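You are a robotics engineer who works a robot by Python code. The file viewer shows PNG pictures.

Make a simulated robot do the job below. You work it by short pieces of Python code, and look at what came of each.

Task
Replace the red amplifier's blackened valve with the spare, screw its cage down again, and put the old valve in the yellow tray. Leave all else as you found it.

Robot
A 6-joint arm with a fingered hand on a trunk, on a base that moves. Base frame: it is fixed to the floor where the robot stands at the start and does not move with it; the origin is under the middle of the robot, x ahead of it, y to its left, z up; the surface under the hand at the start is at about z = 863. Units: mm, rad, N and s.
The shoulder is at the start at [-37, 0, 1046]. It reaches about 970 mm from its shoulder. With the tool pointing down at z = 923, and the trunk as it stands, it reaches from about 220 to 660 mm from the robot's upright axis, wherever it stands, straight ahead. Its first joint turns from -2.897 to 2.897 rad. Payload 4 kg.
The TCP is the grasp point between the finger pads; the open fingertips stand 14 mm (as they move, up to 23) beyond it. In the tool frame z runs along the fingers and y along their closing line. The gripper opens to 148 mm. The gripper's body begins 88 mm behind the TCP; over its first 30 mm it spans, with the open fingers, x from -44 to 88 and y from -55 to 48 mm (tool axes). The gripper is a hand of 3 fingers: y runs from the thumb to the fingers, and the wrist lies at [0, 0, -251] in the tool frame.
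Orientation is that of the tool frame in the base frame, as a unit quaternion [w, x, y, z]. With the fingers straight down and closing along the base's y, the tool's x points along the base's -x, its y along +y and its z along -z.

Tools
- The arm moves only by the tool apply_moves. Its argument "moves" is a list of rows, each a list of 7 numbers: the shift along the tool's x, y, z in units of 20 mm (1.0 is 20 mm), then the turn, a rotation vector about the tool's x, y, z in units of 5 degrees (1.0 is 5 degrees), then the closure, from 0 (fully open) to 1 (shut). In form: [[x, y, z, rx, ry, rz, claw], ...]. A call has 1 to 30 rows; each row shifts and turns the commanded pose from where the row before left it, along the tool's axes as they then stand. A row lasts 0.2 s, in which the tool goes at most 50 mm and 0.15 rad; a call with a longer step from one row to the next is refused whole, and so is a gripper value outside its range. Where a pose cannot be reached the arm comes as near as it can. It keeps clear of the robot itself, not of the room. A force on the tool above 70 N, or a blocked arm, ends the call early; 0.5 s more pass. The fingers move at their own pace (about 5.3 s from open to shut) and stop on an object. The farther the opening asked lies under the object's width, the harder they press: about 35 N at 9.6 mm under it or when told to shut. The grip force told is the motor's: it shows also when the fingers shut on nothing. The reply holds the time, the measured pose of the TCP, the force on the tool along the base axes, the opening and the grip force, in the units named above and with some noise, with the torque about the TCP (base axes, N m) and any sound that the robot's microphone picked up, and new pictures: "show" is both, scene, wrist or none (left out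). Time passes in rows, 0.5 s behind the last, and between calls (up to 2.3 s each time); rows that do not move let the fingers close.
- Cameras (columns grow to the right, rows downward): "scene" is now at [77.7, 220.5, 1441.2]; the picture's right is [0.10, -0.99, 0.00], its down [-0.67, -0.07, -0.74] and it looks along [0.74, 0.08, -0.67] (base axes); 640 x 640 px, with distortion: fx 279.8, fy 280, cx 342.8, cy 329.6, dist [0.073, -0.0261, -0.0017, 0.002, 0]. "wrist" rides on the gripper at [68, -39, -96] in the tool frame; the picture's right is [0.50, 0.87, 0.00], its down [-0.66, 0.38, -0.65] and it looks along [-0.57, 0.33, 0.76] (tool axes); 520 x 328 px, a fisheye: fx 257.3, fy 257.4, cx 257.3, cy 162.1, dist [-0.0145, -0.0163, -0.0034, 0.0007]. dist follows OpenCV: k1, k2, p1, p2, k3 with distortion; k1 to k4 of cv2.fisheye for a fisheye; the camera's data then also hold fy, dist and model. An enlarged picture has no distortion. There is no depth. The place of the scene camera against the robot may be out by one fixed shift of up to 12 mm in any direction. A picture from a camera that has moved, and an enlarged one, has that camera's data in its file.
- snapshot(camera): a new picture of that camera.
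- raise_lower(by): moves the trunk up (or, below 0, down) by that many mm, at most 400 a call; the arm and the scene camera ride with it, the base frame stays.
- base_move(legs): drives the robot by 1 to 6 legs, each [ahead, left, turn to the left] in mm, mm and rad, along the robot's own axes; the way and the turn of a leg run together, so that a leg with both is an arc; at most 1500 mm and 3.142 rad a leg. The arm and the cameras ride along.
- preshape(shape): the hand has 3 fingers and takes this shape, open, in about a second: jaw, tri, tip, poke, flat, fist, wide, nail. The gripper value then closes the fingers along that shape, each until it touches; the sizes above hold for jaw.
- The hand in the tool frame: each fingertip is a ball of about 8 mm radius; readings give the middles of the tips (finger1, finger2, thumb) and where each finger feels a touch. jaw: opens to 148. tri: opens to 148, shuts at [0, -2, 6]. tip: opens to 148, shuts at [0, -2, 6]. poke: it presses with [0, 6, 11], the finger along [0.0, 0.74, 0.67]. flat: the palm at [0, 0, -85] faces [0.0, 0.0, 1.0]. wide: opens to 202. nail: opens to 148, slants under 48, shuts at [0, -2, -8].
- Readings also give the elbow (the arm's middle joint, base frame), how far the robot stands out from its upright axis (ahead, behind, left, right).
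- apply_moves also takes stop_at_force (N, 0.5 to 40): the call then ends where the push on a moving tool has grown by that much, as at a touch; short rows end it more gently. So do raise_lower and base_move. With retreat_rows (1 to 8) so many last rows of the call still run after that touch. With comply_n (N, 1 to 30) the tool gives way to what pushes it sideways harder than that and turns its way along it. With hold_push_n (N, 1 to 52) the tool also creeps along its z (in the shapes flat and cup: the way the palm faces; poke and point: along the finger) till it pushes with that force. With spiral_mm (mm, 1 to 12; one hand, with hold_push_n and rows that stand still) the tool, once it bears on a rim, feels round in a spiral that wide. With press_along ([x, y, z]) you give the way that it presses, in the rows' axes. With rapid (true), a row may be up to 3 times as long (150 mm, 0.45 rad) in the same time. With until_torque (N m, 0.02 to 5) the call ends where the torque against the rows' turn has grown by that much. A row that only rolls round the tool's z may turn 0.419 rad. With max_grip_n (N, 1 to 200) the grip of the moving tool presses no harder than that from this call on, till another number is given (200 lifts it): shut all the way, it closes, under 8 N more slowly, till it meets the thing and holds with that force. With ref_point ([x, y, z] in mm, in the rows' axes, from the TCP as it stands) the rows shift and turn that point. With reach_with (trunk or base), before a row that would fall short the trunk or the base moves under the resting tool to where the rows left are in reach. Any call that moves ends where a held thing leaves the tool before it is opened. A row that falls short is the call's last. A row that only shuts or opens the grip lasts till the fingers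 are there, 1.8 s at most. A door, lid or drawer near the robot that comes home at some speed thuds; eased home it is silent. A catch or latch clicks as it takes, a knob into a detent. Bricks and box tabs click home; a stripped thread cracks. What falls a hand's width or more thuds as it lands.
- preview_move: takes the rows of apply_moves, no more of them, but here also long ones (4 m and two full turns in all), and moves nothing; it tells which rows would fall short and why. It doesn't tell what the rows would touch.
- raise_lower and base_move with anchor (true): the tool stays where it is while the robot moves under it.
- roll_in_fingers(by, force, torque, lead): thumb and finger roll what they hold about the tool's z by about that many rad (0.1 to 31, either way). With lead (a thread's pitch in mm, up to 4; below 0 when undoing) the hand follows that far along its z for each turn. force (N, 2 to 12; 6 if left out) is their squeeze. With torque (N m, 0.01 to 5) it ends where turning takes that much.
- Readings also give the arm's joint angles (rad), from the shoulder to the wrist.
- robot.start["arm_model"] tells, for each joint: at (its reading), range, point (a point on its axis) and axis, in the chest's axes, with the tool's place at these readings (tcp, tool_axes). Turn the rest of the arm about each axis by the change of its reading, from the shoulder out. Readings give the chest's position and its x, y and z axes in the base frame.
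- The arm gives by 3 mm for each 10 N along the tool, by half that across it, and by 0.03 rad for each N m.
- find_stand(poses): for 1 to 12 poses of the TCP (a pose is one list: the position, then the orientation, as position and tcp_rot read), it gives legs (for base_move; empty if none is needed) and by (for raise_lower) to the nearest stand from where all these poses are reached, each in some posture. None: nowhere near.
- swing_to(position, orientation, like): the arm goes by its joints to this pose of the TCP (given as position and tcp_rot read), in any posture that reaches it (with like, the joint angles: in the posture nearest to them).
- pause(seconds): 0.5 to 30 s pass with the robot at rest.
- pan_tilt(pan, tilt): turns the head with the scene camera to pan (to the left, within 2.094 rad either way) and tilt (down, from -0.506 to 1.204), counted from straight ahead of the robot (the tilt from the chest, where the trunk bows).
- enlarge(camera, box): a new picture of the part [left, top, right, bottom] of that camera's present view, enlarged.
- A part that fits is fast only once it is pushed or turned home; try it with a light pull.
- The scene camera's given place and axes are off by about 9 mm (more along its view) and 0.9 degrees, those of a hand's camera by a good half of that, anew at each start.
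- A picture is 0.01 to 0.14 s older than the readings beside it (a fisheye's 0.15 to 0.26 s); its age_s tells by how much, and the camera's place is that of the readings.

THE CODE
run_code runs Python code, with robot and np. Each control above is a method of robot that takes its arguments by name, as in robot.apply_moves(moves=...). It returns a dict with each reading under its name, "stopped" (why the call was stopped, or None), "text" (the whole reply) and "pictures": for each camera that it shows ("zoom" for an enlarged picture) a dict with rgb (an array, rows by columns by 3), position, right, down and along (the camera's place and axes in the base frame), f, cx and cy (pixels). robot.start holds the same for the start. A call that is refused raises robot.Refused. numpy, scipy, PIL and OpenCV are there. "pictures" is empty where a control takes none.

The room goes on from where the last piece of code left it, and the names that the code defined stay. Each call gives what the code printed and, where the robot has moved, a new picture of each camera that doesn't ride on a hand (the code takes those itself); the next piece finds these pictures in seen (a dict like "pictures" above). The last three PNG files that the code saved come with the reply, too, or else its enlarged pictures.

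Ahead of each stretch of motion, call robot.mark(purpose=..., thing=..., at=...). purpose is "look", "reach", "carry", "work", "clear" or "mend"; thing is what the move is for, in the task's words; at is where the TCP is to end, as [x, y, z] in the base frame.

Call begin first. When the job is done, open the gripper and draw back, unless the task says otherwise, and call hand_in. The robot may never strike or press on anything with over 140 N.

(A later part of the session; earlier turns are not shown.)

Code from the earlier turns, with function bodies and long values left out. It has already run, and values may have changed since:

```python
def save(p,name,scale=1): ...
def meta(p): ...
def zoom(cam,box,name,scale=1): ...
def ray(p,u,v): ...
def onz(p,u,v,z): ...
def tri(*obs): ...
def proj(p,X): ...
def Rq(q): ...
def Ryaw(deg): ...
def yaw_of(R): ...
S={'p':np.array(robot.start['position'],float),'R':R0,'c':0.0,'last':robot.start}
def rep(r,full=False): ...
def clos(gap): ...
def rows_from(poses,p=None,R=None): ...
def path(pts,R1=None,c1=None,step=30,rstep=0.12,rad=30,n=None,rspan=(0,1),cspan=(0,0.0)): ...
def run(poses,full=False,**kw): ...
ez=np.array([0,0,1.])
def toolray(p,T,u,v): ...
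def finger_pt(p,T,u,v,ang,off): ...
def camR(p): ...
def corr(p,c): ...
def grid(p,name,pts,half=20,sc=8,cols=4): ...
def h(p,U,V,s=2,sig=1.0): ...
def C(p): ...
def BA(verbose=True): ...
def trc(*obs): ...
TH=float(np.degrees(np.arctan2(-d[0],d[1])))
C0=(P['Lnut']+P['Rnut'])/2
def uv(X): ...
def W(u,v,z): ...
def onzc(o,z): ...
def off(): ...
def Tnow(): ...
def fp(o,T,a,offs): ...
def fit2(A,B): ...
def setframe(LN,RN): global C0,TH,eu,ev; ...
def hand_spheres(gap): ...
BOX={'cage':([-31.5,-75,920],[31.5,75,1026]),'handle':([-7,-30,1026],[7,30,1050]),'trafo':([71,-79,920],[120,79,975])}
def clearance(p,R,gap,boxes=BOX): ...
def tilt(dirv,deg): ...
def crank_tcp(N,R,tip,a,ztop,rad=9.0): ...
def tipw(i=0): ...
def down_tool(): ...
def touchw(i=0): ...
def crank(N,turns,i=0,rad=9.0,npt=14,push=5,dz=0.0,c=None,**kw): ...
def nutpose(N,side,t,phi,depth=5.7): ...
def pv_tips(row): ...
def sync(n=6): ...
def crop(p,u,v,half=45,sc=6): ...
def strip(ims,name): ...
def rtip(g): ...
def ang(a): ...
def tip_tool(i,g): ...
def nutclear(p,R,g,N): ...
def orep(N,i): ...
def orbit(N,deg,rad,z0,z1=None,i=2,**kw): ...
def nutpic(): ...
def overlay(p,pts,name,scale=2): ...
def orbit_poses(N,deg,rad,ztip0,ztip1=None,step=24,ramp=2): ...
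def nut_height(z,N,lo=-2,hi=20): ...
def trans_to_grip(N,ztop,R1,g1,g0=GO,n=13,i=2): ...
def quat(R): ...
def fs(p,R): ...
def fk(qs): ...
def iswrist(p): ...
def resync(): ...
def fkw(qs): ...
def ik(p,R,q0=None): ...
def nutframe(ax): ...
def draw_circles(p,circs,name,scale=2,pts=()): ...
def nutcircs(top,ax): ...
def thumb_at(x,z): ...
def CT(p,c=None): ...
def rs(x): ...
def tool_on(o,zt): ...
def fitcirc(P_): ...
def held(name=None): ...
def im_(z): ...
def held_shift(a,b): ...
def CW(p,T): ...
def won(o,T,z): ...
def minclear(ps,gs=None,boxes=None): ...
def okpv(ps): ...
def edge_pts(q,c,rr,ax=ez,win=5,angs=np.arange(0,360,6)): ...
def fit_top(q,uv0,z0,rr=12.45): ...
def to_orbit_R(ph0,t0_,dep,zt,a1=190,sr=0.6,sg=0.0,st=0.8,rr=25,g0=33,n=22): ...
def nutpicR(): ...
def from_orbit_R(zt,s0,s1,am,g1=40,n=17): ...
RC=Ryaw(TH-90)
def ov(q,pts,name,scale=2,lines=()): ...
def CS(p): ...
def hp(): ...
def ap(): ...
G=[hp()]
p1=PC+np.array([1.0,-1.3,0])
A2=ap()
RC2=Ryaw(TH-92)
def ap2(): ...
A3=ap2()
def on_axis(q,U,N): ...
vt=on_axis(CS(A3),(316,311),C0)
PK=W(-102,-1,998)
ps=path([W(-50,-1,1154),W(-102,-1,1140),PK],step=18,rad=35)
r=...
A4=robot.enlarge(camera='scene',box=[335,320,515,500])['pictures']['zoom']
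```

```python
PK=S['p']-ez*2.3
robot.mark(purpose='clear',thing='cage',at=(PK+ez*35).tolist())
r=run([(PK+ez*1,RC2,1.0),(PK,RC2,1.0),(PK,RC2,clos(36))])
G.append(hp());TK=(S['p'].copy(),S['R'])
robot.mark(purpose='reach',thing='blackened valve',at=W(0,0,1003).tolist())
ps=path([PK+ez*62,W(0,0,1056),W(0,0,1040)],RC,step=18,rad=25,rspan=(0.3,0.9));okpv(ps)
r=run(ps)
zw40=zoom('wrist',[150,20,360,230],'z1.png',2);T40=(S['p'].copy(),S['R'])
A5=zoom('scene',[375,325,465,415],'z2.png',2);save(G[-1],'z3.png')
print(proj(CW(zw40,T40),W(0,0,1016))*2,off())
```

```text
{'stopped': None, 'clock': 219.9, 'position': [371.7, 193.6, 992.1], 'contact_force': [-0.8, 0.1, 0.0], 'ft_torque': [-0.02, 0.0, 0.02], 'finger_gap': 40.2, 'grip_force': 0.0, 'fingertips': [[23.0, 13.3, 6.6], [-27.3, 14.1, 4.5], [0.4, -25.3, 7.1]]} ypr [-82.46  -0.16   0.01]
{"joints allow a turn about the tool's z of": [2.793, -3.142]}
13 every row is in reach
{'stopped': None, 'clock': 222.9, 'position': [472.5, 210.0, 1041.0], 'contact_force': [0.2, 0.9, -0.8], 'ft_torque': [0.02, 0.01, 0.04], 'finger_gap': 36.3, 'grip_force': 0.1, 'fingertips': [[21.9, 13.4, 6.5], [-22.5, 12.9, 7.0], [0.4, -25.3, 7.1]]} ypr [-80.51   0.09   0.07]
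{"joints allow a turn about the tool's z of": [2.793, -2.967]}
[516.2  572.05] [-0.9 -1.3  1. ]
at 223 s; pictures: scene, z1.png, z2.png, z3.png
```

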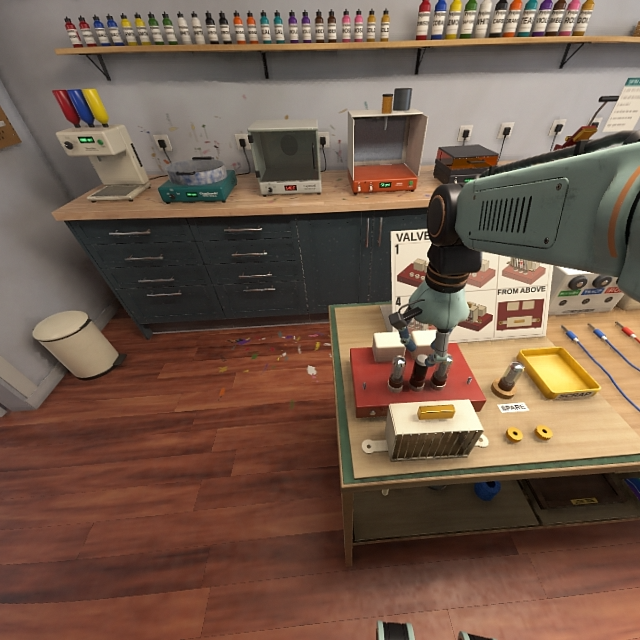

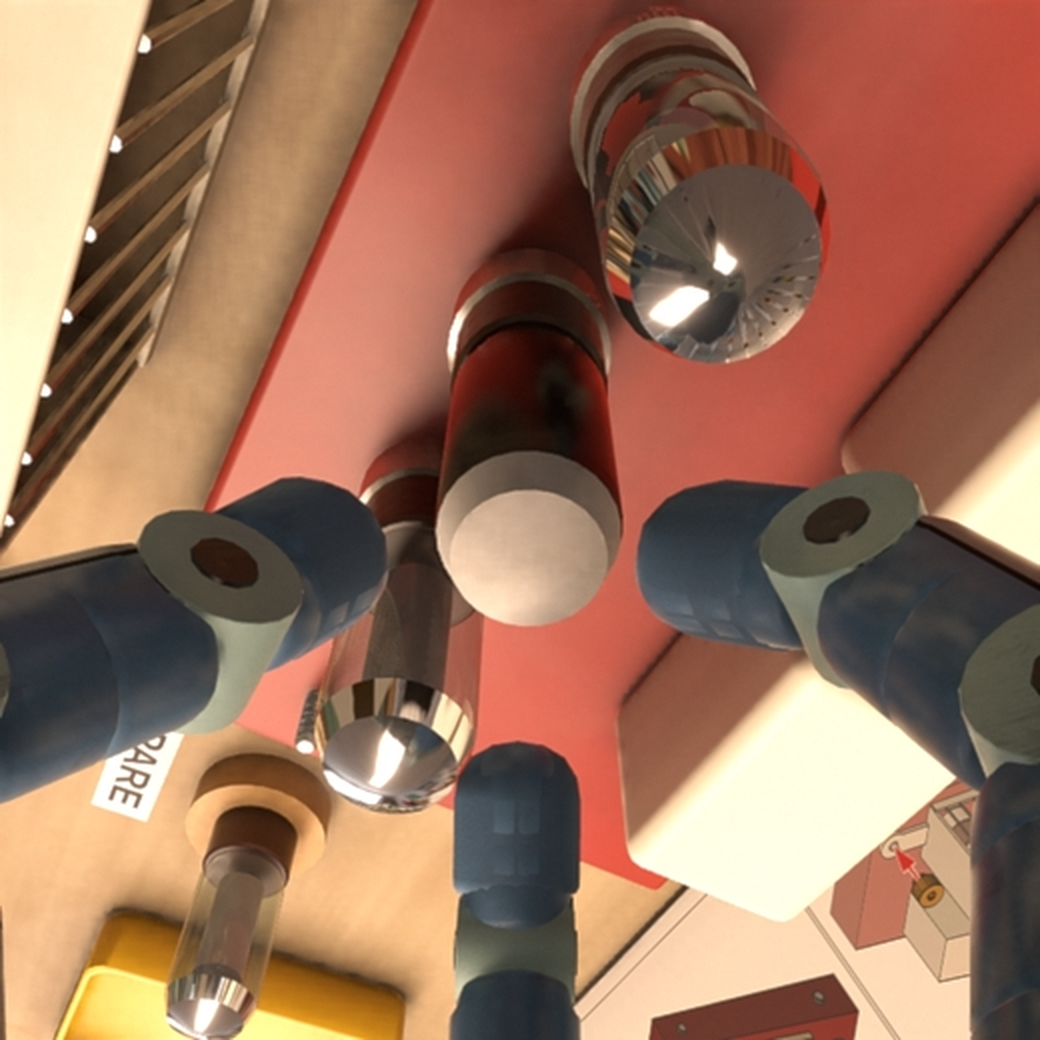

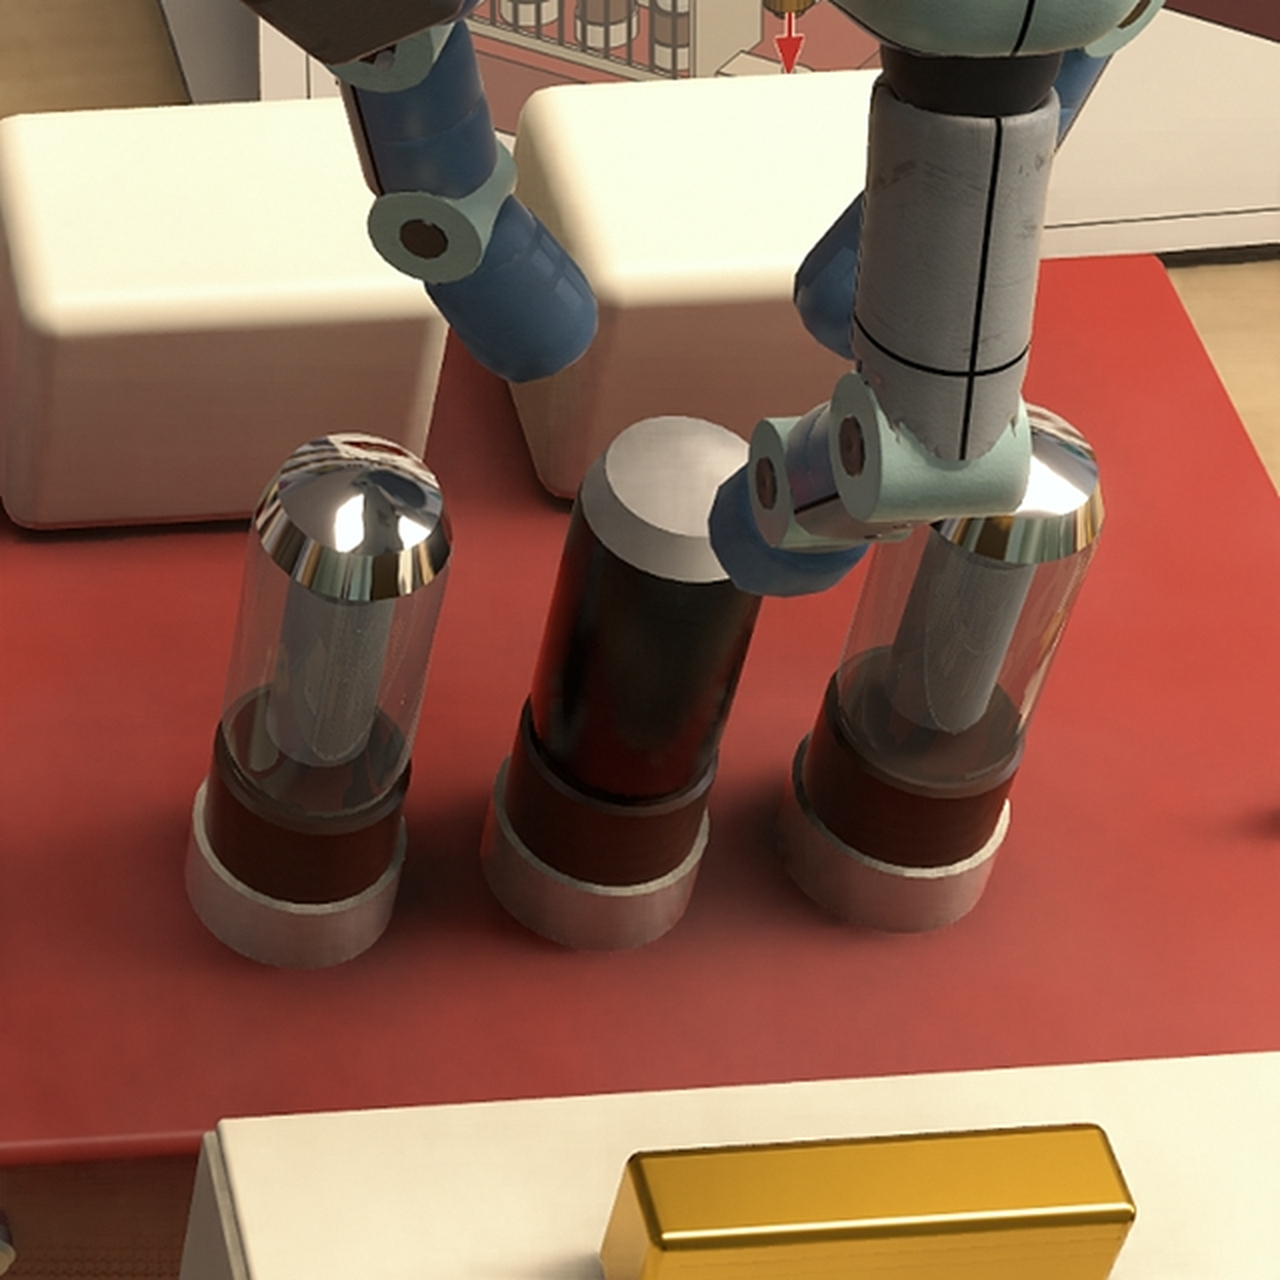

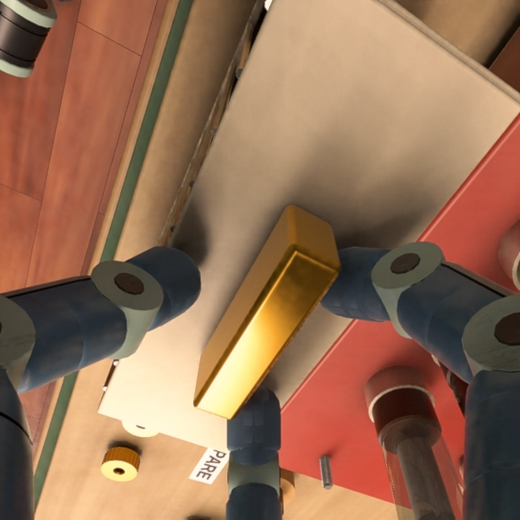

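```python
q=CW(zw40,T40)
f=fit_top(q,(264,280),1012,rr=11.0);print(f,uv(f[0]),uv(f[2]))
fs_=fit_top(CS(A5),(342,237),1012,rr=11.0);print(fs_,uv(fs_[0]))
print(tri((q,*proj(q,f[0])),(CS(A5),*proj(CS(A5),fs_[0]))))
for z in (934,936,938):
    c=fitcirc([won(h(zw40,*U),T40,z) for U in [(447,348),(460,308),(490,282),(530,272),(570,284),(600,312),(611,350)]]);print('wrist socket',z,uv([*c[0],z]),c[1:])
    c=fitcirc([onz(CS(A5),*h(A5,*U)[1:3],z) for U in [(495,805),(515,852),(560,884),(615,895),(670,881),(700,850),(708,825)]]);print('scene socket',z,uv([*c[0],z]),c[1:])
for U in ((364,262),(195,380)): print(uv(fit_top(q,(U[0],U[1]) if U[0]<300 else (364,131),1012,rr=11.0)[0]))
```

```text
(array([ 475.03,  211.77, 1012.  ]), 10.98, array([ 475.13,  211.65, 1011.74]), 55) [   1.68    0.19 1012.  ] [   1.76    0.05 1011.74]
(array([ 475.12,  211.26, 1012.  ]), 11.16, array([ 469.56,  212.88, 1018.06]), 38) [   1.69   -0.33 1012.  ]
(array([ 475.33,  211.33, 1011.55]), [0.23, 0.23])
wrist socket 934 [  2.57  -1.65 934.  ] (16.12, 0.12)
scene socket 934 [  3.54  -1.39 934.  ] (15.86, 0.32)
wrist socket 936 [  2.18  -0.97 936.  ] (15.97, 0.12)
scene socket 936 [  2.08  -0.68 936.  ] (15.79, 0.32)
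wrist socket 938 [  1.79  -0.29 938.  ] (15.81, 0.12)
scene socket 938 [  0.63   0.03 938.  ] (15.73, 0.32)
[   1.51   45.21 1012.  ]
[   1.74  -44.9  1012.  ]
at 223 s; pictures: none, as the robot has not moved
```

```python
VX=W(1.6,-0.1,0);PVv=VX+ez*1001
r=run([(PVv+ez*d,RC,clos(36)) for d in (34,27,20,13,7,3,0)],stop_at_force=4)
assert not r['stopped']
r=run([(PVv,RC,1.0)]*3,max_grip_n=14)
def vp(): return robot.enlarge(camera='wrist',box=[160,20,350,210])['pictures']['zoom']
def sp(): return robot.enlarge(camera='scene',box=[385,335,455,405])['pictures']['zoom']
V=[vp()];VS=[sp()]
robot.mark(purpose='work',thing='blackened valve',at=(PVv+ez*20).tolist())
r=run([(PVv+ez*d,RC,1.0) for d in (1,2,3,4.5,6,7.5,9)],stop_at_force=20)
V.append(vp());VS.append(sp());strip([im_(z) for z in V],'z1.png');strip([im_(z) for z in VS],'z2.png')
```

```text
{'stopped': None, 'clock': 224.9, 'position': [474.1, 211.4, 1000.8], 'contact_force': [-0.3, 0.1, -0.5], 'ft_torque': [0.0, 0.02, 0.03], 'finger_gap': 36.3, 'grip_force': 0.0, 'fingertips': [[21.9, 13.4, 6.5], [-22.5, 12.9, 7.0], [0.4, -25.3, 7.1]]} ypr [-80.51   0.09   0.07]
{"joints allow a turn about the tool's z of": [2.793, -2.967]}
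{'stopped': None, 'clock': 226.4, 'position': [474.3, 211.5, 1000.5], 'contact_force': [0.1, -0.4, 0.2], 'ft_torque': [0.02, -0.02, 0.02], 'finger_gap': 25.0, 'grip_force': 9.6, 'fingertips': [[15.9, 10.3, 5.2], [-14.7, 8.8, 5.1], [-0.4, -20.6, 5.1]]} ypr [-80.51  -0.06   0.25]
{'mean force': [0.12, -0.03, 0.26], 'touch': [[11.3, 6.0, 5.9], [-11.4, 5.3, 4.7], [0.6, -16.3, 5.1]], "joints allow a turn about the tool's z of": [2.793, -2.967]}
{'stopped': None, 'clock': 228.3, 'position': [475.4, 211.4, 1011.4], 'contact_force': [-0.8, -1.1, -0.2], 'ft_torque': [0.0, 0.03, 0.01], 'finger_gap': 24.8, 'grip_force': 9.8, 'fingertips': [[16.0, 9.1, 5.7], [-14.3, 8.6, 4.5], [-0.4, -20.6, 5.1]]} ypr [-80.51  -0.06   0.25]
{'touch': [[11.8, 6.3, 7.0], [-11.7, 5.3, 5.5], [0.7, -16.5, 5.7]], "joints allow a turn about the tool's z of": [2.793, -2.967], 'heard': 'pop'}
at 228 s; pictures: scene, z1.png, z2.png
```

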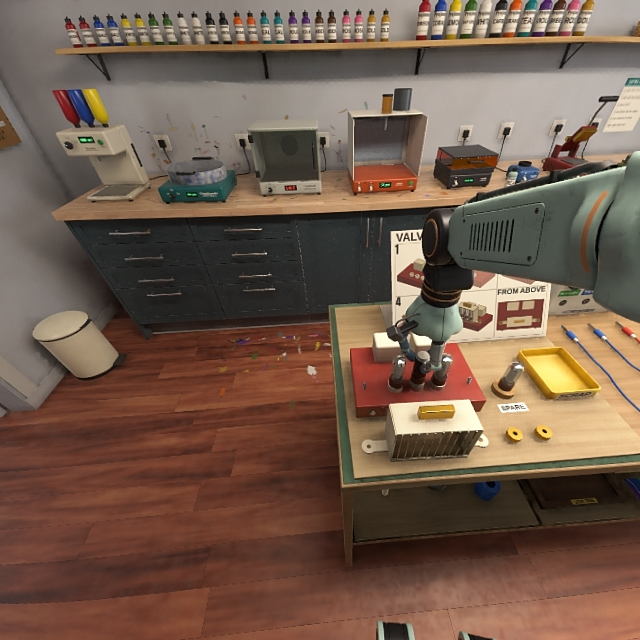

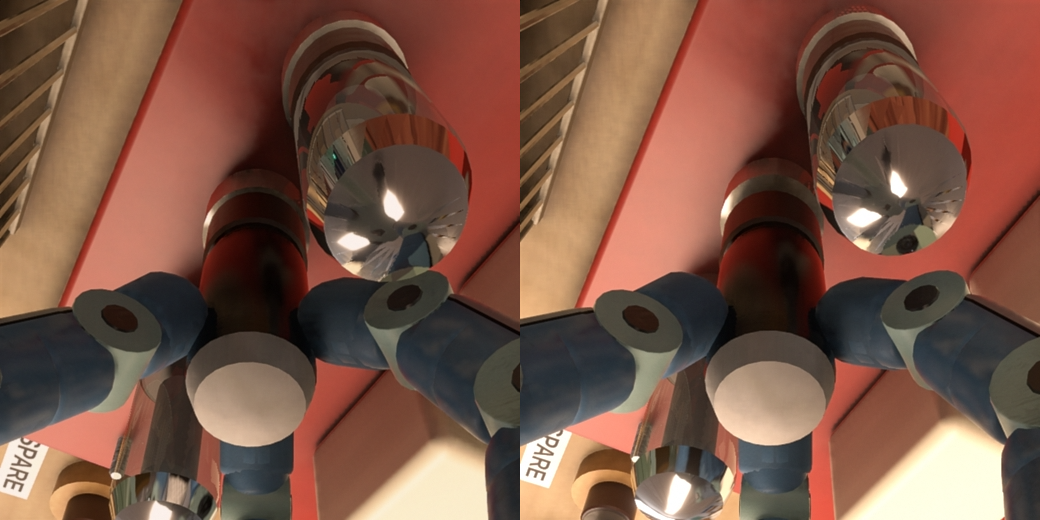

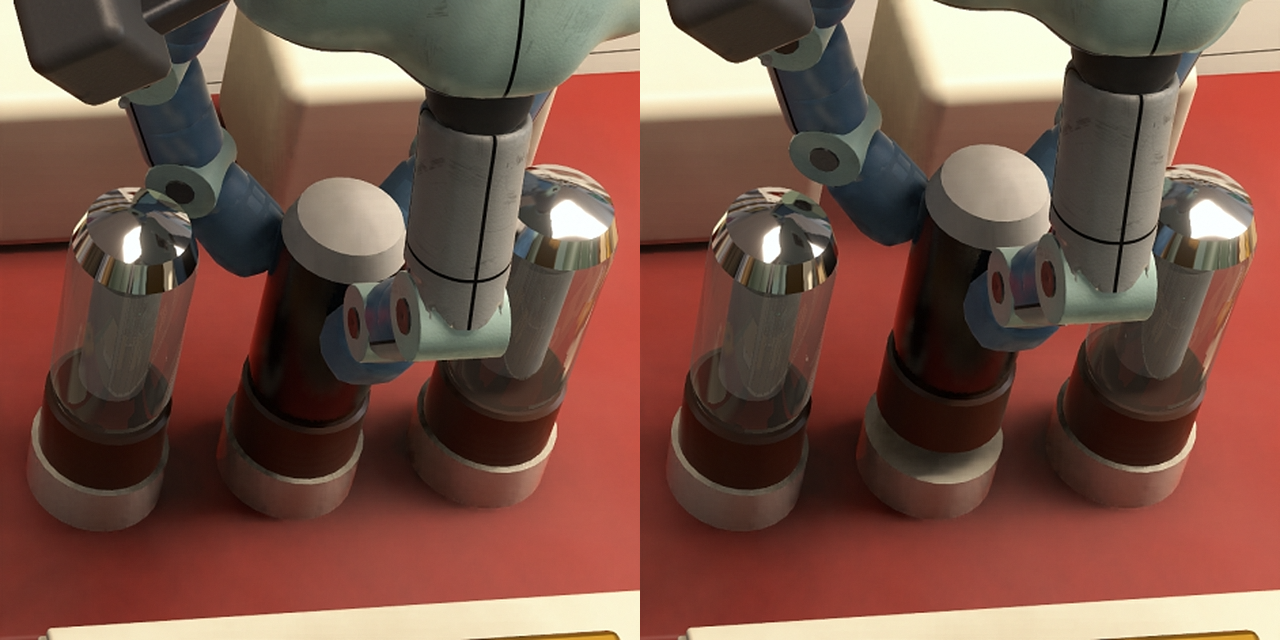

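```python
zt_=zoom('scene',[505,325,615,420],'z1.png',2)
```

```text
at 228 s; pictures: z1.png
```

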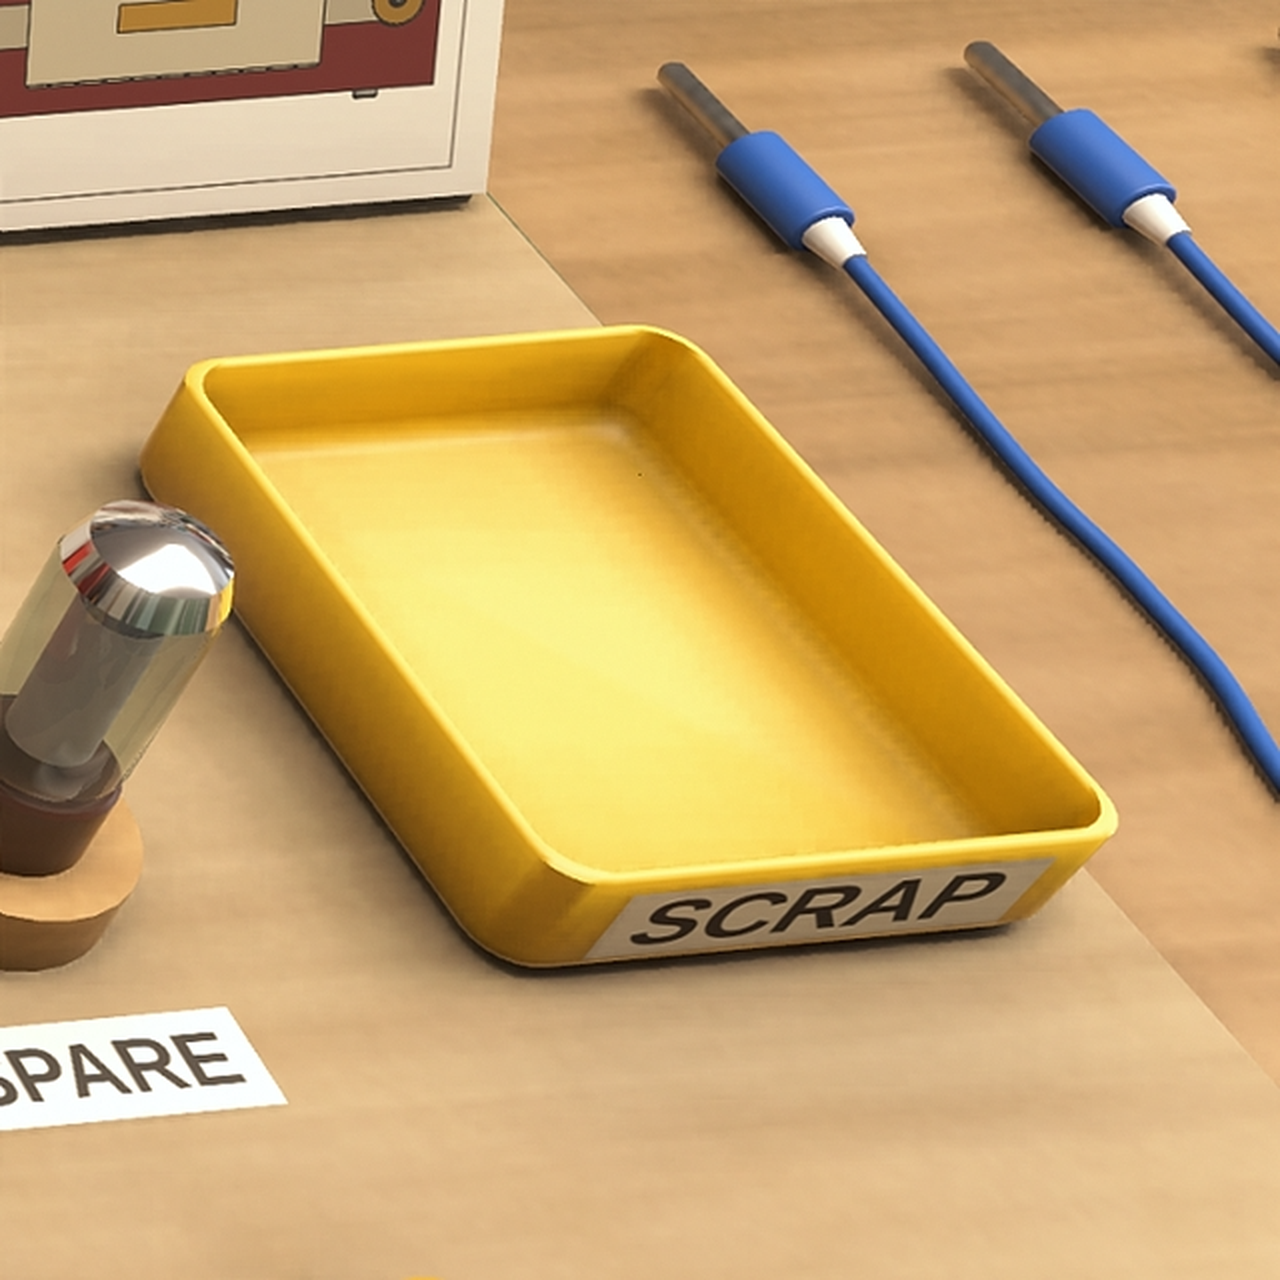

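```python
def son(p,U,z,s=2): return onz(CS(p),*h(p,*U,s)[1:3],z)
print('bottom front',uv(son(zt_,(560,966),872)),uv(son(zt_,(1000,926),872)))
for z in (895,899): print(z,[uv(son(zt_,U,z)) for U in [(620,881),(1085,838),(235,358),(620,326),(200,400),(530,840),(705,360),(1100,795)]])
print('sheet foot',uv(son(zt_,(5,232),872)),uv(son(zt_,(470,196),872)))
BOXT={'near':([-21,-405,870],[-13,-290,899]),'left':([-18,-297,870],[118,-289,899]),'right':([-18,-405,870],[118,-396,899]),'far':([110,-405,870],[118,-290,899]),'floor':([-18,-405,860],[118,-290,874]),'spare':BOX['spare']}
def Rlean(t,az=180+TH): return tilt(ang(az),t)*Ryaw(az+180-150)
for t in (55,58,60,62,65):
    R=Rlean(t);al=np.radians(90-t);base=W(84,-347,874+14*np.cos(al));p=base-R.apply([0,0,64])
    print(t,uv(p),'spigot low',(p+R.apply([0,0,77]))[2]-5*np.cos(al),clearance(p,R,22,BOXT),clearance(p,R,40,BOXT)['near'],clearance(p,R,40,BOXT)['floor'],ik(p,R))
```

```text
bottom front [ -16.76 -307.83  872.  ] [ -14.04 -393.29  872.  ]
895 [array([ -14.39, -309.08,  895.  ]), array([ -11.28, -397.82,  895.  ]), array([ 115.09, -307.92,  895.  ]), array([ 118.15, -391.79,  895.  ]), array([ 104.23, -294.74,  895.  ]), array([  -4.73, -298.28,  895.  ]), array([ 107.57, -403.23,  895.  ]), array([  -2.4 , -407.13,  895.  ])]
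899 [array([ -16.96, -305.47,  899.  ]), array([ -13.87, -393.54,  899.  ]), array([ 111.55, -304.31,  899.  ]), array([ 114.59, -387.56,  899.  ]), array([ 100.78, -291.23,  899.  ]), array([  -7.37, -294.75,  899.  ]), array([ 104.09, -398.91,  899.  ]), array([  -5.06, -402.78,  899.  ])]
sheet foot [ 176.5  -297.99  872.  ] [ 180.06 -407.12  872.  ]
55 [  31.57 -347.    922.18] spigot low 873.9158747260374 {'near': 15.2, 'left': 20.0, 'right': 15.4, 'far': 63.8, 'floor': 29.3, 'spare': 56.7} 11.5 25.2 (array([ 0.61,  0.48,  0.  ,  1.9 ,  1.87,  0.71, -1.32]), 7.334839717609814e-05)
58 [  29.72 -347.    919.79] spigot low 874.743482430376 {'near': 10.6, 'left': 15.5, 'right': 13.1, 'far': 65.2, 'floor': 27.0, 'spare': 56.0} 6.9 22.7 (array([ 0.62,  0.5 ,  0.  ,  1.93,  1.96,  0.77, -1.41]), 7.066506060632375e-05)
60 [  28.57 -347.    918.12] spigot low 875.2942286340599 {'near': 7.6, 'left': 12.5, 'right': 11.3, 'far': 66.1, 'floor': 25.3, 'spare': 55.8} 3.9 21.0 (array([ 0.63,  0.51,  0.  ,  1.94,  2.01,  0.81, -1.47]), 6.856685359128349e-05)
62 [  27.49 -347.    916.41] spigot low 875.8433980195138 {'near': 4.5, 'left': 9.7, 'right': 9.2, 'far': 67.0, 'floor': 23.1, 'spare': 56.0} 0.8 18.7 (array([ 0.64,  0.53,  0.  ,  1.96,  2.05,  0.86, -1.52]), 6.63671566305731e-05)
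65 [  26.   -347.    913.74] spigot low 876.6627326807009 {'near': -0.1, 'left': 5.8, 'right': 5.3, 'far': 68.2, 'floor': 19.5, 'spare': 56.8} -3.6 15.1 (array([ 0.65,  0.55,  0.  ,  1.97,  2.1 ,  0.93, -1.58]), 6.305347583657928e-05)
at 228 s; pictures: none, as the robot has not moved
```

```python
RT=Rlean(58);PT=W(87,-347,874+14*np.cos(np.radians(32)))-RT.apply([0,0,64])
robot.mark(purpose='carry',thing='old valve',at=PT.tolist())
ps=path([VX+ez*1125,W(15,-200,1112),PT+ez*110,PT+ez*10],RT,step=22,rad=28,rspan=(0.3,0.88));print(len(ps))
okpv(ps[1::2]+[(PT,RT,1.0)])
bot=[uv(q_+Q.apply([0,0,78])) for q_,Q,c in ps];print([tuple(np.round(b[1:]).astype(int)) for b in bot[4:16]])
r=run(ps[:6],max_grip_n=6)
V.append(vp());VS.append(sp());strip([im_(z) for z in V[-2:]],'z1.png');A6=zoom('scene',[385,315,465,405],'z2.png',2);TA6=(S['p'].copy(),S['R'])
```

```text
34
18 every row is in reach
[(np.int64(0), np.int64(985)), (np.int64(0), np.int64(1000)), (np.int64(0), np.int64(1016)), (np.int64(-3), np.int64(1033)), (np.int64(-16), np.int64(1044)), (np.int64(-34), np.int64(1045)), (np.int64(-54), np.int64(1044)), (np.int64(-73), np.int64(1042)), (np.int64(-91), np.int64(1041)), (np.int64(-110), np.int64(1040)), (np.int64(-129), np.int64(1040)), (np.int64(-149), np.int64(1040))]
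{'stopped': None, 'clock': 230.1, 'position': [475.7, 212.0, 1077.8], 'contact_force': [-0.3, -0.2, -0.5], 'ft_torque': [0.03, 0.02, 0.0], 'finger_gap': 25.4, 'grip_force': 4.1, 'fingertips': [[17.0, 9.5, 5.9], [-15.8, 8.6, 5.2], [0.3, -22.2, 6.5]]} ypr [-80.51  -0.06   0.25]
{'touch': [[12.0, 5.3, 6.8], [-12.1, 4.3, 6.1], [1.2, -15.2, 5.9]], "joints allow a turn about the tool's z of": [2.793, -2.967]}
at 230 s; pictures: scene, z1.png, z2.png
```

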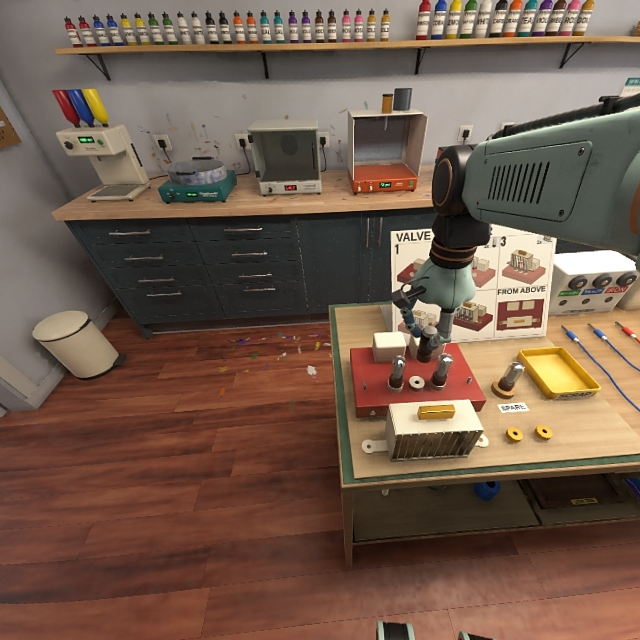

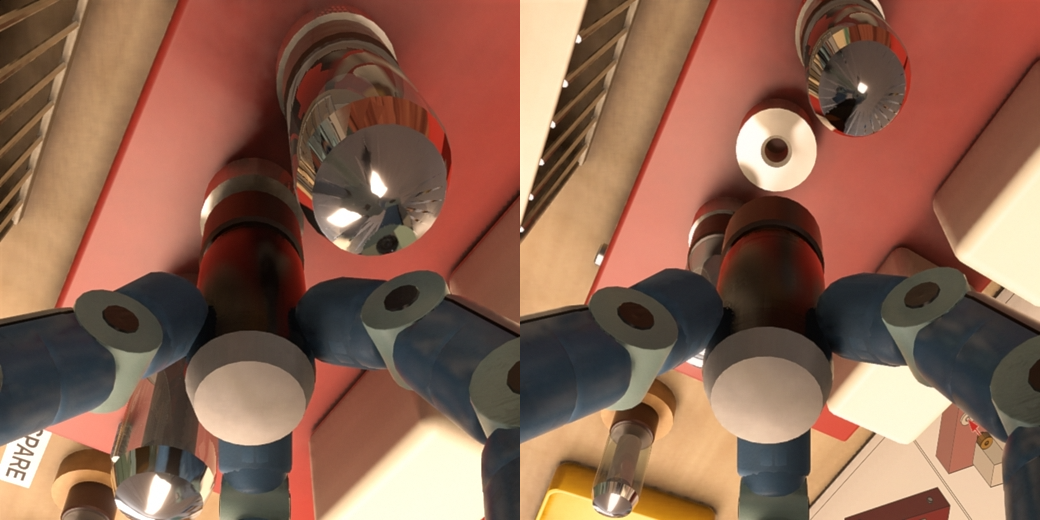

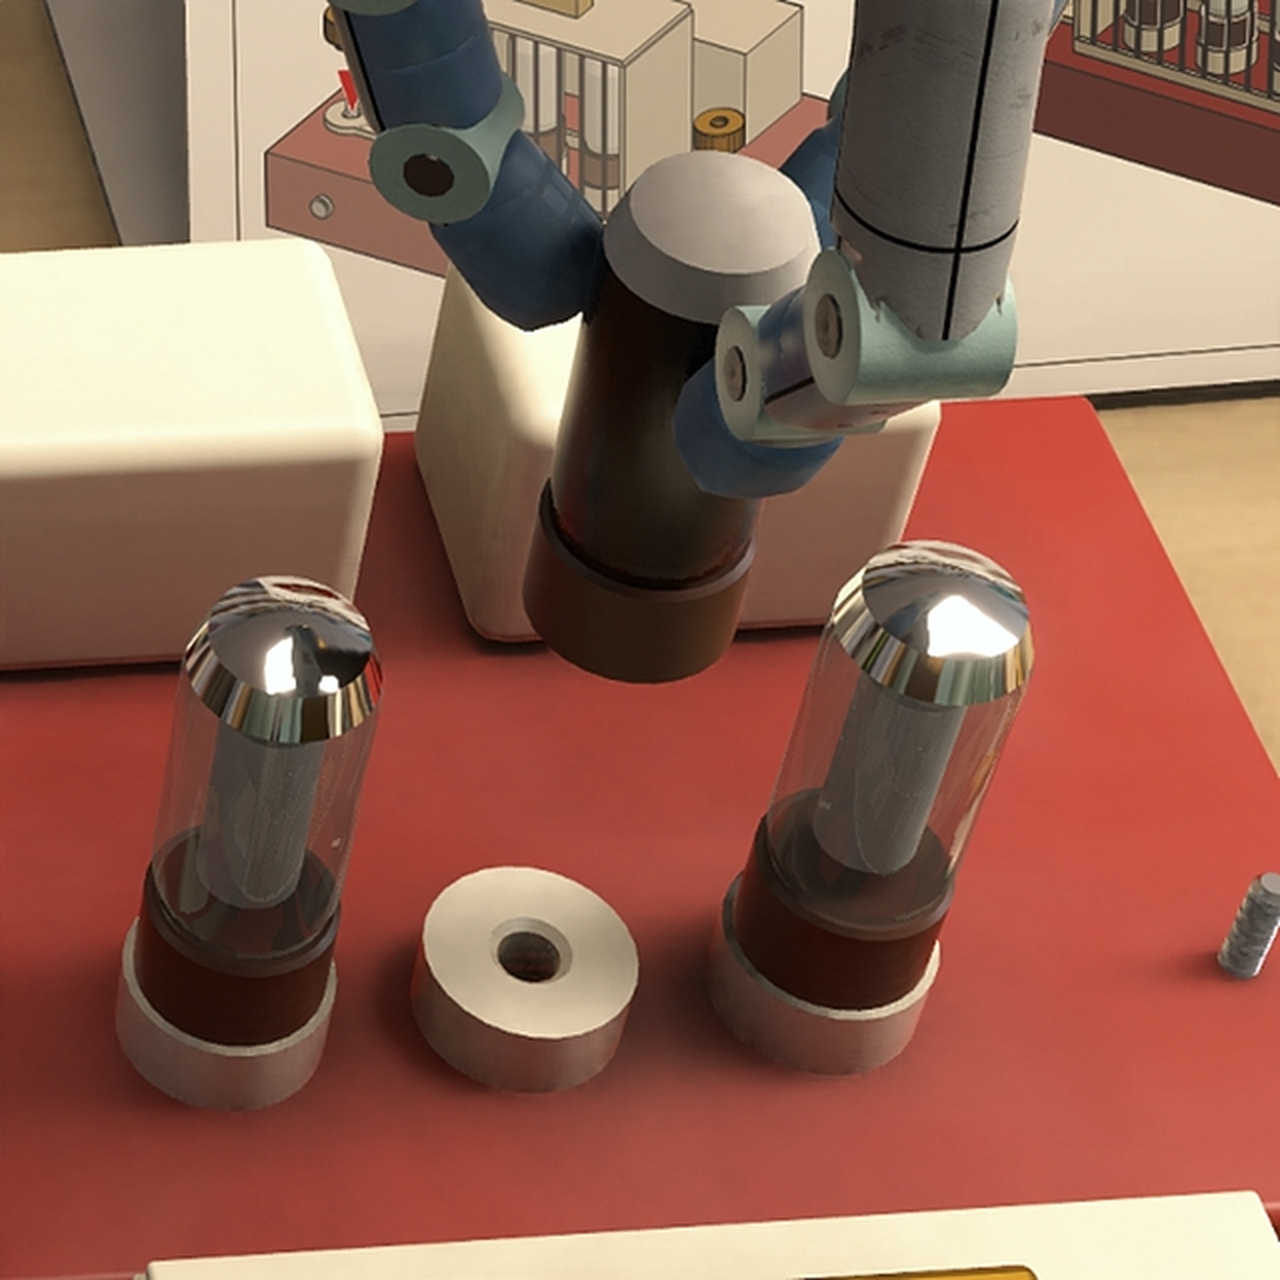

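```python
print(PT, np.round(RT.as_matrix(),2))
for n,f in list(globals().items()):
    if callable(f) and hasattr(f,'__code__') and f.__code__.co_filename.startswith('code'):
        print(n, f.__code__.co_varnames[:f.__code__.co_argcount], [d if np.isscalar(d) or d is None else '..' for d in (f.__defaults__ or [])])
r=robot.snapshot(camera='scene'); save(r['pictures']['scene']['rgb'],'a.png') if False else None
from PIL import Image
Image.fromarray(r['pictures']['scene']['rgb']).save('a.png')
r2=robot.snapshot(camera='wrist'); Image.fromarray(r2['pictures']['wrist']['rgb']).save('b.png')
print(r['text'])
```

```text
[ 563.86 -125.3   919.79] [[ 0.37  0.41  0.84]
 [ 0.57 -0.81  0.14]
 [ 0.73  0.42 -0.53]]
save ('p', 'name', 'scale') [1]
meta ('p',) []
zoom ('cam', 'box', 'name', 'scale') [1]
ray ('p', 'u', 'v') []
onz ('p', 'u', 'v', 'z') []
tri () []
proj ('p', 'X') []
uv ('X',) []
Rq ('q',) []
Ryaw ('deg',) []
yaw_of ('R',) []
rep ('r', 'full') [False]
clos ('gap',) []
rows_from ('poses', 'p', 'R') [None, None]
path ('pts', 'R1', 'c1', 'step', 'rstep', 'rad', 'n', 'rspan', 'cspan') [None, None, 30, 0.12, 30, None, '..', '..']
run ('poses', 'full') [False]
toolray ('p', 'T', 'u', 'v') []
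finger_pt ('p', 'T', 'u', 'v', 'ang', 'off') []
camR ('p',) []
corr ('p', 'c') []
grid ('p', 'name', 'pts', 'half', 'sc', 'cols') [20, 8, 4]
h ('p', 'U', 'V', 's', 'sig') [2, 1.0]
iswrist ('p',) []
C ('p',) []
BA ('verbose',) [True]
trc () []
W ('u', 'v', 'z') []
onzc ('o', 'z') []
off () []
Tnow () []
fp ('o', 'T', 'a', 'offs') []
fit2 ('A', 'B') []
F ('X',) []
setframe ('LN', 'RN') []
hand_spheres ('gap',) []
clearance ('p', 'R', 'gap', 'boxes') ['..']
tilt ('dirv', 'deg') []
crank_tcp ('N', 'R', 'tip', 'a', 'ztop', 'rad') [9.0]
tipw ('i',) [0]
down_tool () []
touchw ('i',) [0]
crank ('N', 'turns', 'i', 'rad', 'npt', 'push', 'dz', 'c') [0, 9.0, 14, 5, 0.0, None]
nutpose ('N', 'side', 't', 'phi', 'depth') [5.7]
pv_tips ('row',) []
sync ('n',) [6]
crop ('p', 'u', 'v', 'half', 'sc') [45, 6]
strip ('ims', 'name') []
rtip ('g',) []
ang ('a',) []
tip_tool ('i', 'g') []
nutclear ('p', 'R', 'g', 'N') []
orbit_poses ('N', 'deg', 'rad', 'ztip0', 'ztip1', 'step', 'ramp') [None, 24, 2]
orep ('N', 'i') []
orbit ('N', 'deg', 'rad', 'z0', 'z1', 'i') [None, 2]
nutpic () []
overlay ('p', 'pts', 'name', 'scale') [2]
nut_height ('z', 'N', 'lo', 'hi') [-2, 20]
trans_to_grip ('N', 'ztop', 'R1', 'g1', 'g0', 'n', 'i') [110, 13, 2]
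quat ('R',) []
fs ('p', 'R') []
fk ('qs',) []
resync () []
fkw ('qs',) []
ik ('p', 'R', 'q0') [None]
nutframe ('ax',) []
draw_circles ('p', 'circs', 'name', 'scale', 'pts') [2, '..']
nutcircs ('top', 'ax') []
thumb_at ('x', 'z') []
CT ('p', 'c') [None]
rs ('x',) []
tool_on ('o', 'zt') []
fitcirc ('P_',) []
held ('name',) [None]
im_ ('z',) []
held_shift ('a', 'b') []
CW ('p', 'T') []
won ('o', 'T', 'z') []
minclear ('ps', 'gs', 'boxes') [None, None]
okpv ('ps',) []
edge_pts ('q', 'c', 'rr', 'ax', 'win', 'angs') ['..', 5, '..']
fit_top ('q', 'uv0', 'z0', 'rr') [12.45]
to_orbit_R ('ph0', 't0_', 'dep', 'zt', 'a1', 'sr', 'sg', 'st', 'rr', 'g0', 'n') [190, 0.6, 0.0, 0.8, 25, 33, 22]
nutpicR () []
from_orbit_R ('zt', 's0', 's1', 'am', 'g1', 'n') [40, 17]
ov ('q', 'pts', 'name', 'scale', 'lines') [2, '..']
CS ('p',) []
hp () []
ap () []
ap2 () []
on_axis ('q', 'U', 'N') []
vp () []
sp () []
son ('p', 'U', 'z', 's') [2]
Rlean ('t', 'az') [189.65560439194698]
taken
at 230 s; pictures: a.png, b.png
```

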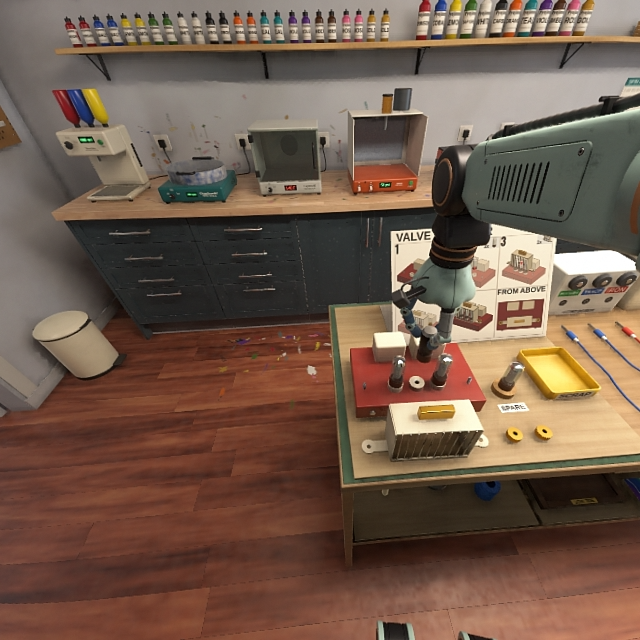

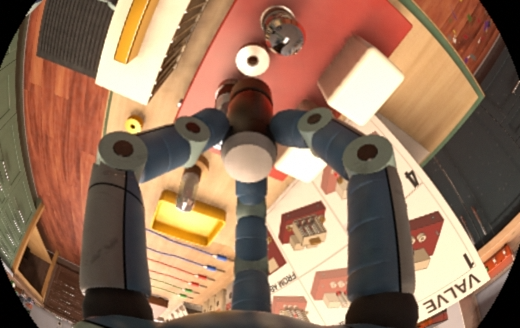

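```python
robot.mark(purpose='carry',thing='old valve',at=[float(x) for x in PT])
r=run(ps[6:],max_grip_n=6,show='both')
print(r['stopped'])
save(r['pictures']['wrist'],'w.png',2)
z=zoom('scene',[480,290,640,450],'z.png')
```

```text
{'stopped': None, 'clock': 236.1, 'position': [562.7, -124.7, 929.5], 'contact_force': [0.5, -0.8, -0.5], 'ft_torque': [-0.02, 0.01, -0.01], 'finger_gap': 25.9, 'grip_force': 6.1, 'fingertips': [[16.2, 8.7, 5.9], [-16.1, 9.3, 6.3], [-0.6, -21.4, 4.5]]} ypr [-132.22  -56.93   14.78]
{'touch': [[12.0, 5.9, 6.2], [-11.4, 5.1, 6.0], [-0.7, -16.1, 5.7]], "joints allow a turn about the tool's z of": [4.363, -1.571]}
None
at 236 s; pictures: scene, w.png, z.png
```

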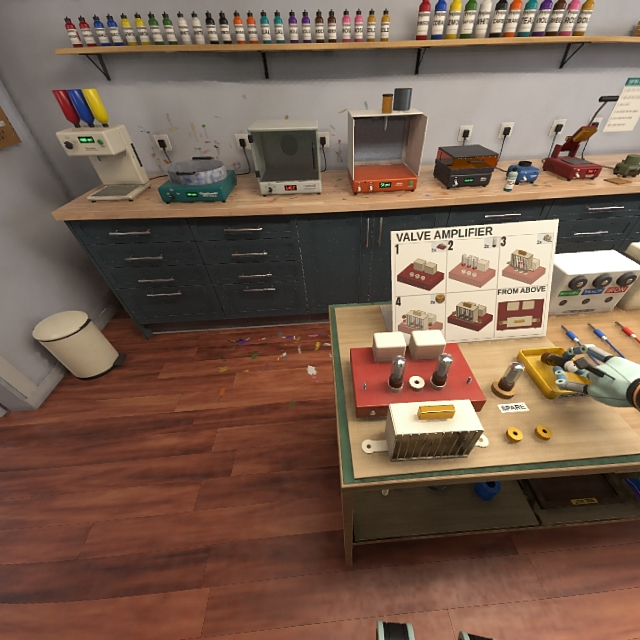

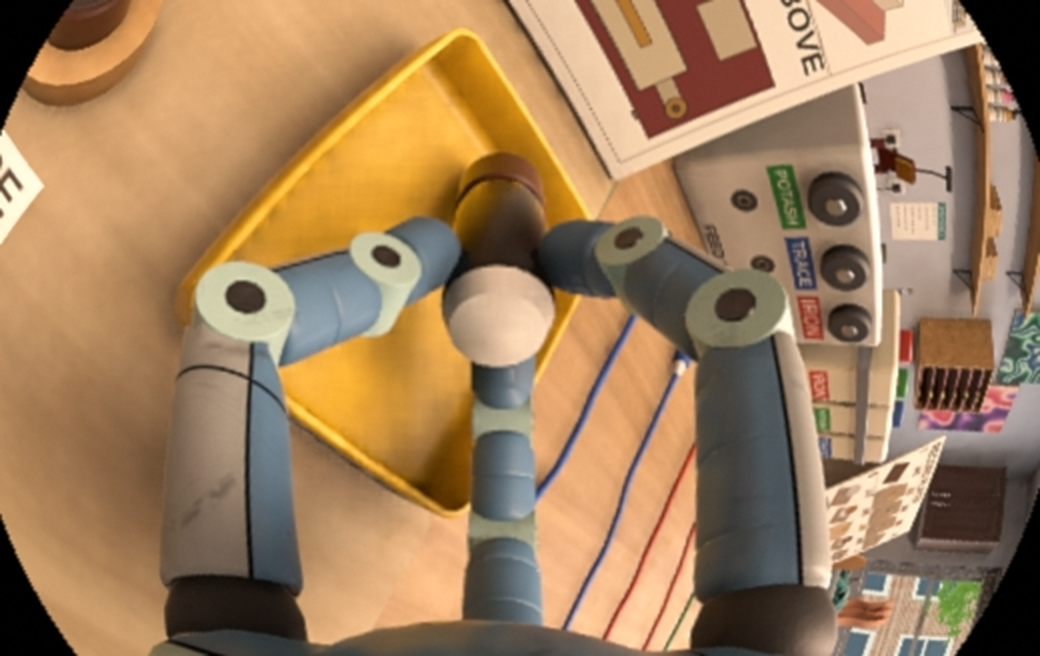

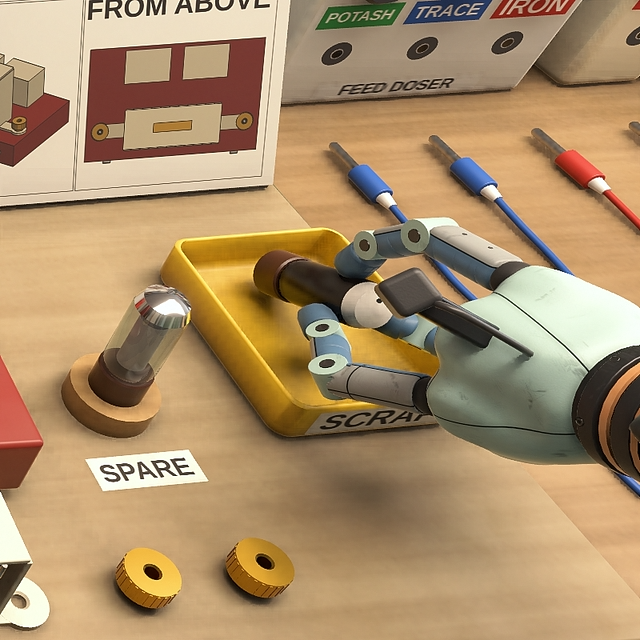

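```python
print(minclear([(PT-ez*k,RT,1.0) for k in (0,4,8)],[27,27,27],BOXT))
print([clearance(PT-ez*k,RT,g,BOXT) for k in (0,4,8) for g in (27,40)])
ps=[(S['p']-ez*2.5*(k+1),RT,1.0) for k in range(6)]
r=run(ps,stop_at_force=2.0,max_grip_n=6,show='both')
print(r['stopped'])
if r['stopped']: sync()
z=zoom('scene',[500,320,620,440],'z.png')
```

```text
{'near': 3.4, 'left': 6.8, 'right': 5.8, 'far': 58.8, 'floor': 17.8, 'spare': 50.1}
[{'near': 10.8, 'left': 14.0, 'right': 11.0, 'far': 62.3, 'floor': 25.8, 'spare': 54.6}, {'near': 8.3, 'left': 10.4, 'right': 5.1, 'far': 62.4, 'floor': 22.7, 'spare': 54.6}, {'near': 7.0, 'left': 10.3, 'right': 8.4, 'far': 60.4, 'floor': 21.8, 'spare': 52.3}, {'near': 4.5, 'left': 6.8, 'right': 2.9, 'far': 60.1, 'floor': 18.7, 'spare': 52.3}, {'near': 3.4, 'left': 6.8, 'right': 5.8, 'far': 58.8, 'floor': 17.8, 'spare': 50.1}, {'near': 0.8, 'left': 2.9, 'right': 0.6, 'far': 58.1, 'floor': 14.7, 'spare': 50.1}]
{'stopped': "stopped in row 6: the force on the tool changed by as much as was asked; the commanded pose now lies on the row's line, as far along as the tool got", 'clock': 237.8, 'position': [563.1, -125.2, 918.9], 'contact_force': [0.5, 0.3, 1.4], 'ft_torque': [0.03, -0.06, -0.02], 'finger_gap': 24.8, 'grip_force': 6.2, 'fingertips': [[17.4, 9.4, 5.8], [-16.1, 9.3, 6.3], [-0.2, -22.1, 5.9]]} ypr [-132.22  -56.93   14.78]
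{'touch': [[12.1, 5.3, 5.3], [-11.7, 5.1, 6.5], [0.4, -16.1, 4.9]], "joints allow a turn about the tool's z of": [4.363, -1.571], 'stopped in row 6': "the force on the tool changed by as much as was asked; the commanded pose now lies on the row's line, as far along as the tool got"}
STOPPED stopped in row 6: the force on the tool changed by as much as was asked; the commanded pose now lies on the row's line, as far along as the tool got
stopped in row 6: the force on the tool changed by as much as was asked; the commanded pose now lies on the row's line, as far along as the tool got
sync [ 562.97 -125.    918.66] was [ 563.1 -125.2  918.9] meas [563.1, -125.2, 918.9]
at 238 s; pictures: scene, z.png
```

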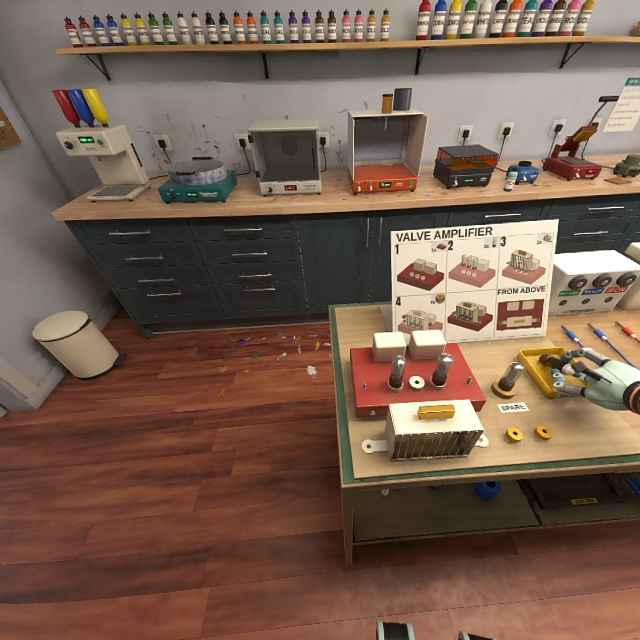

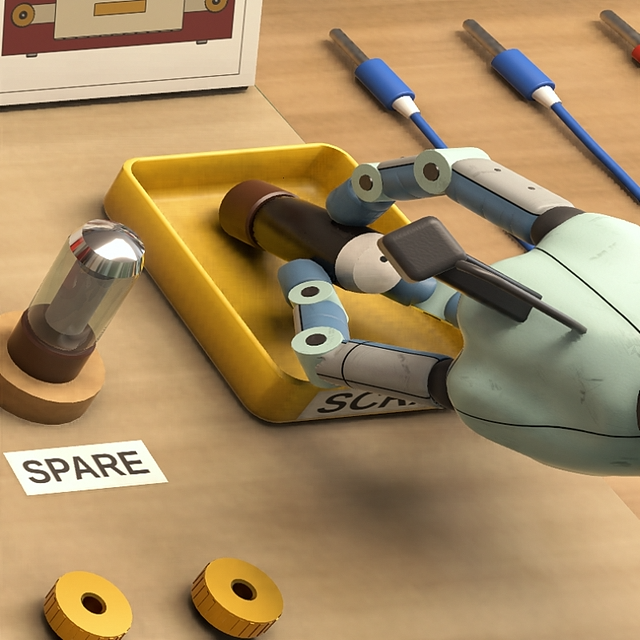

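```python
robot.mark(purpose='clear',thing='old valve',at=[float(x) for x in S['p']])
print(clos(30),clos(34),clos(40),rtip(40))
p=S['p'].copy()
ps=[(p,RT,clos(g)) for g in (29,32.5,36,40,40)]
r=run(ps,show='both')
print(r['stopped'])
z=zoom('scene',[500,320,620,440],'z.png'); save(r['pictures']['wrist'],'w.png',2)
```

```text
0.7972972972972973 0.7702702702702703 0.7297297297297297 28.0
{'stopped': None, 'clock': 240.0, 'position': [563.2, -125.1, 918.6], 'contact_force': [-0.3, 0.8, 0.2], 'ft_torque': [-0.02, -0.03, -0.02], 'finger_gap': 38.7, 'grip_force': 0.0, 'fingertips': [[23.7, 14.5, 6.0], [-24.0, 13.5, 6.0], [0.0, -27.9, 5.9]]} ypr [-132.06  -56.84   15.11]
{'mean force': [-0.11, -0.05, 0.19], "joints allow a turn about the tool's z of": [4.363, -1.571]}
None
at 240 s; pictures: scene, z.png, w.png
```

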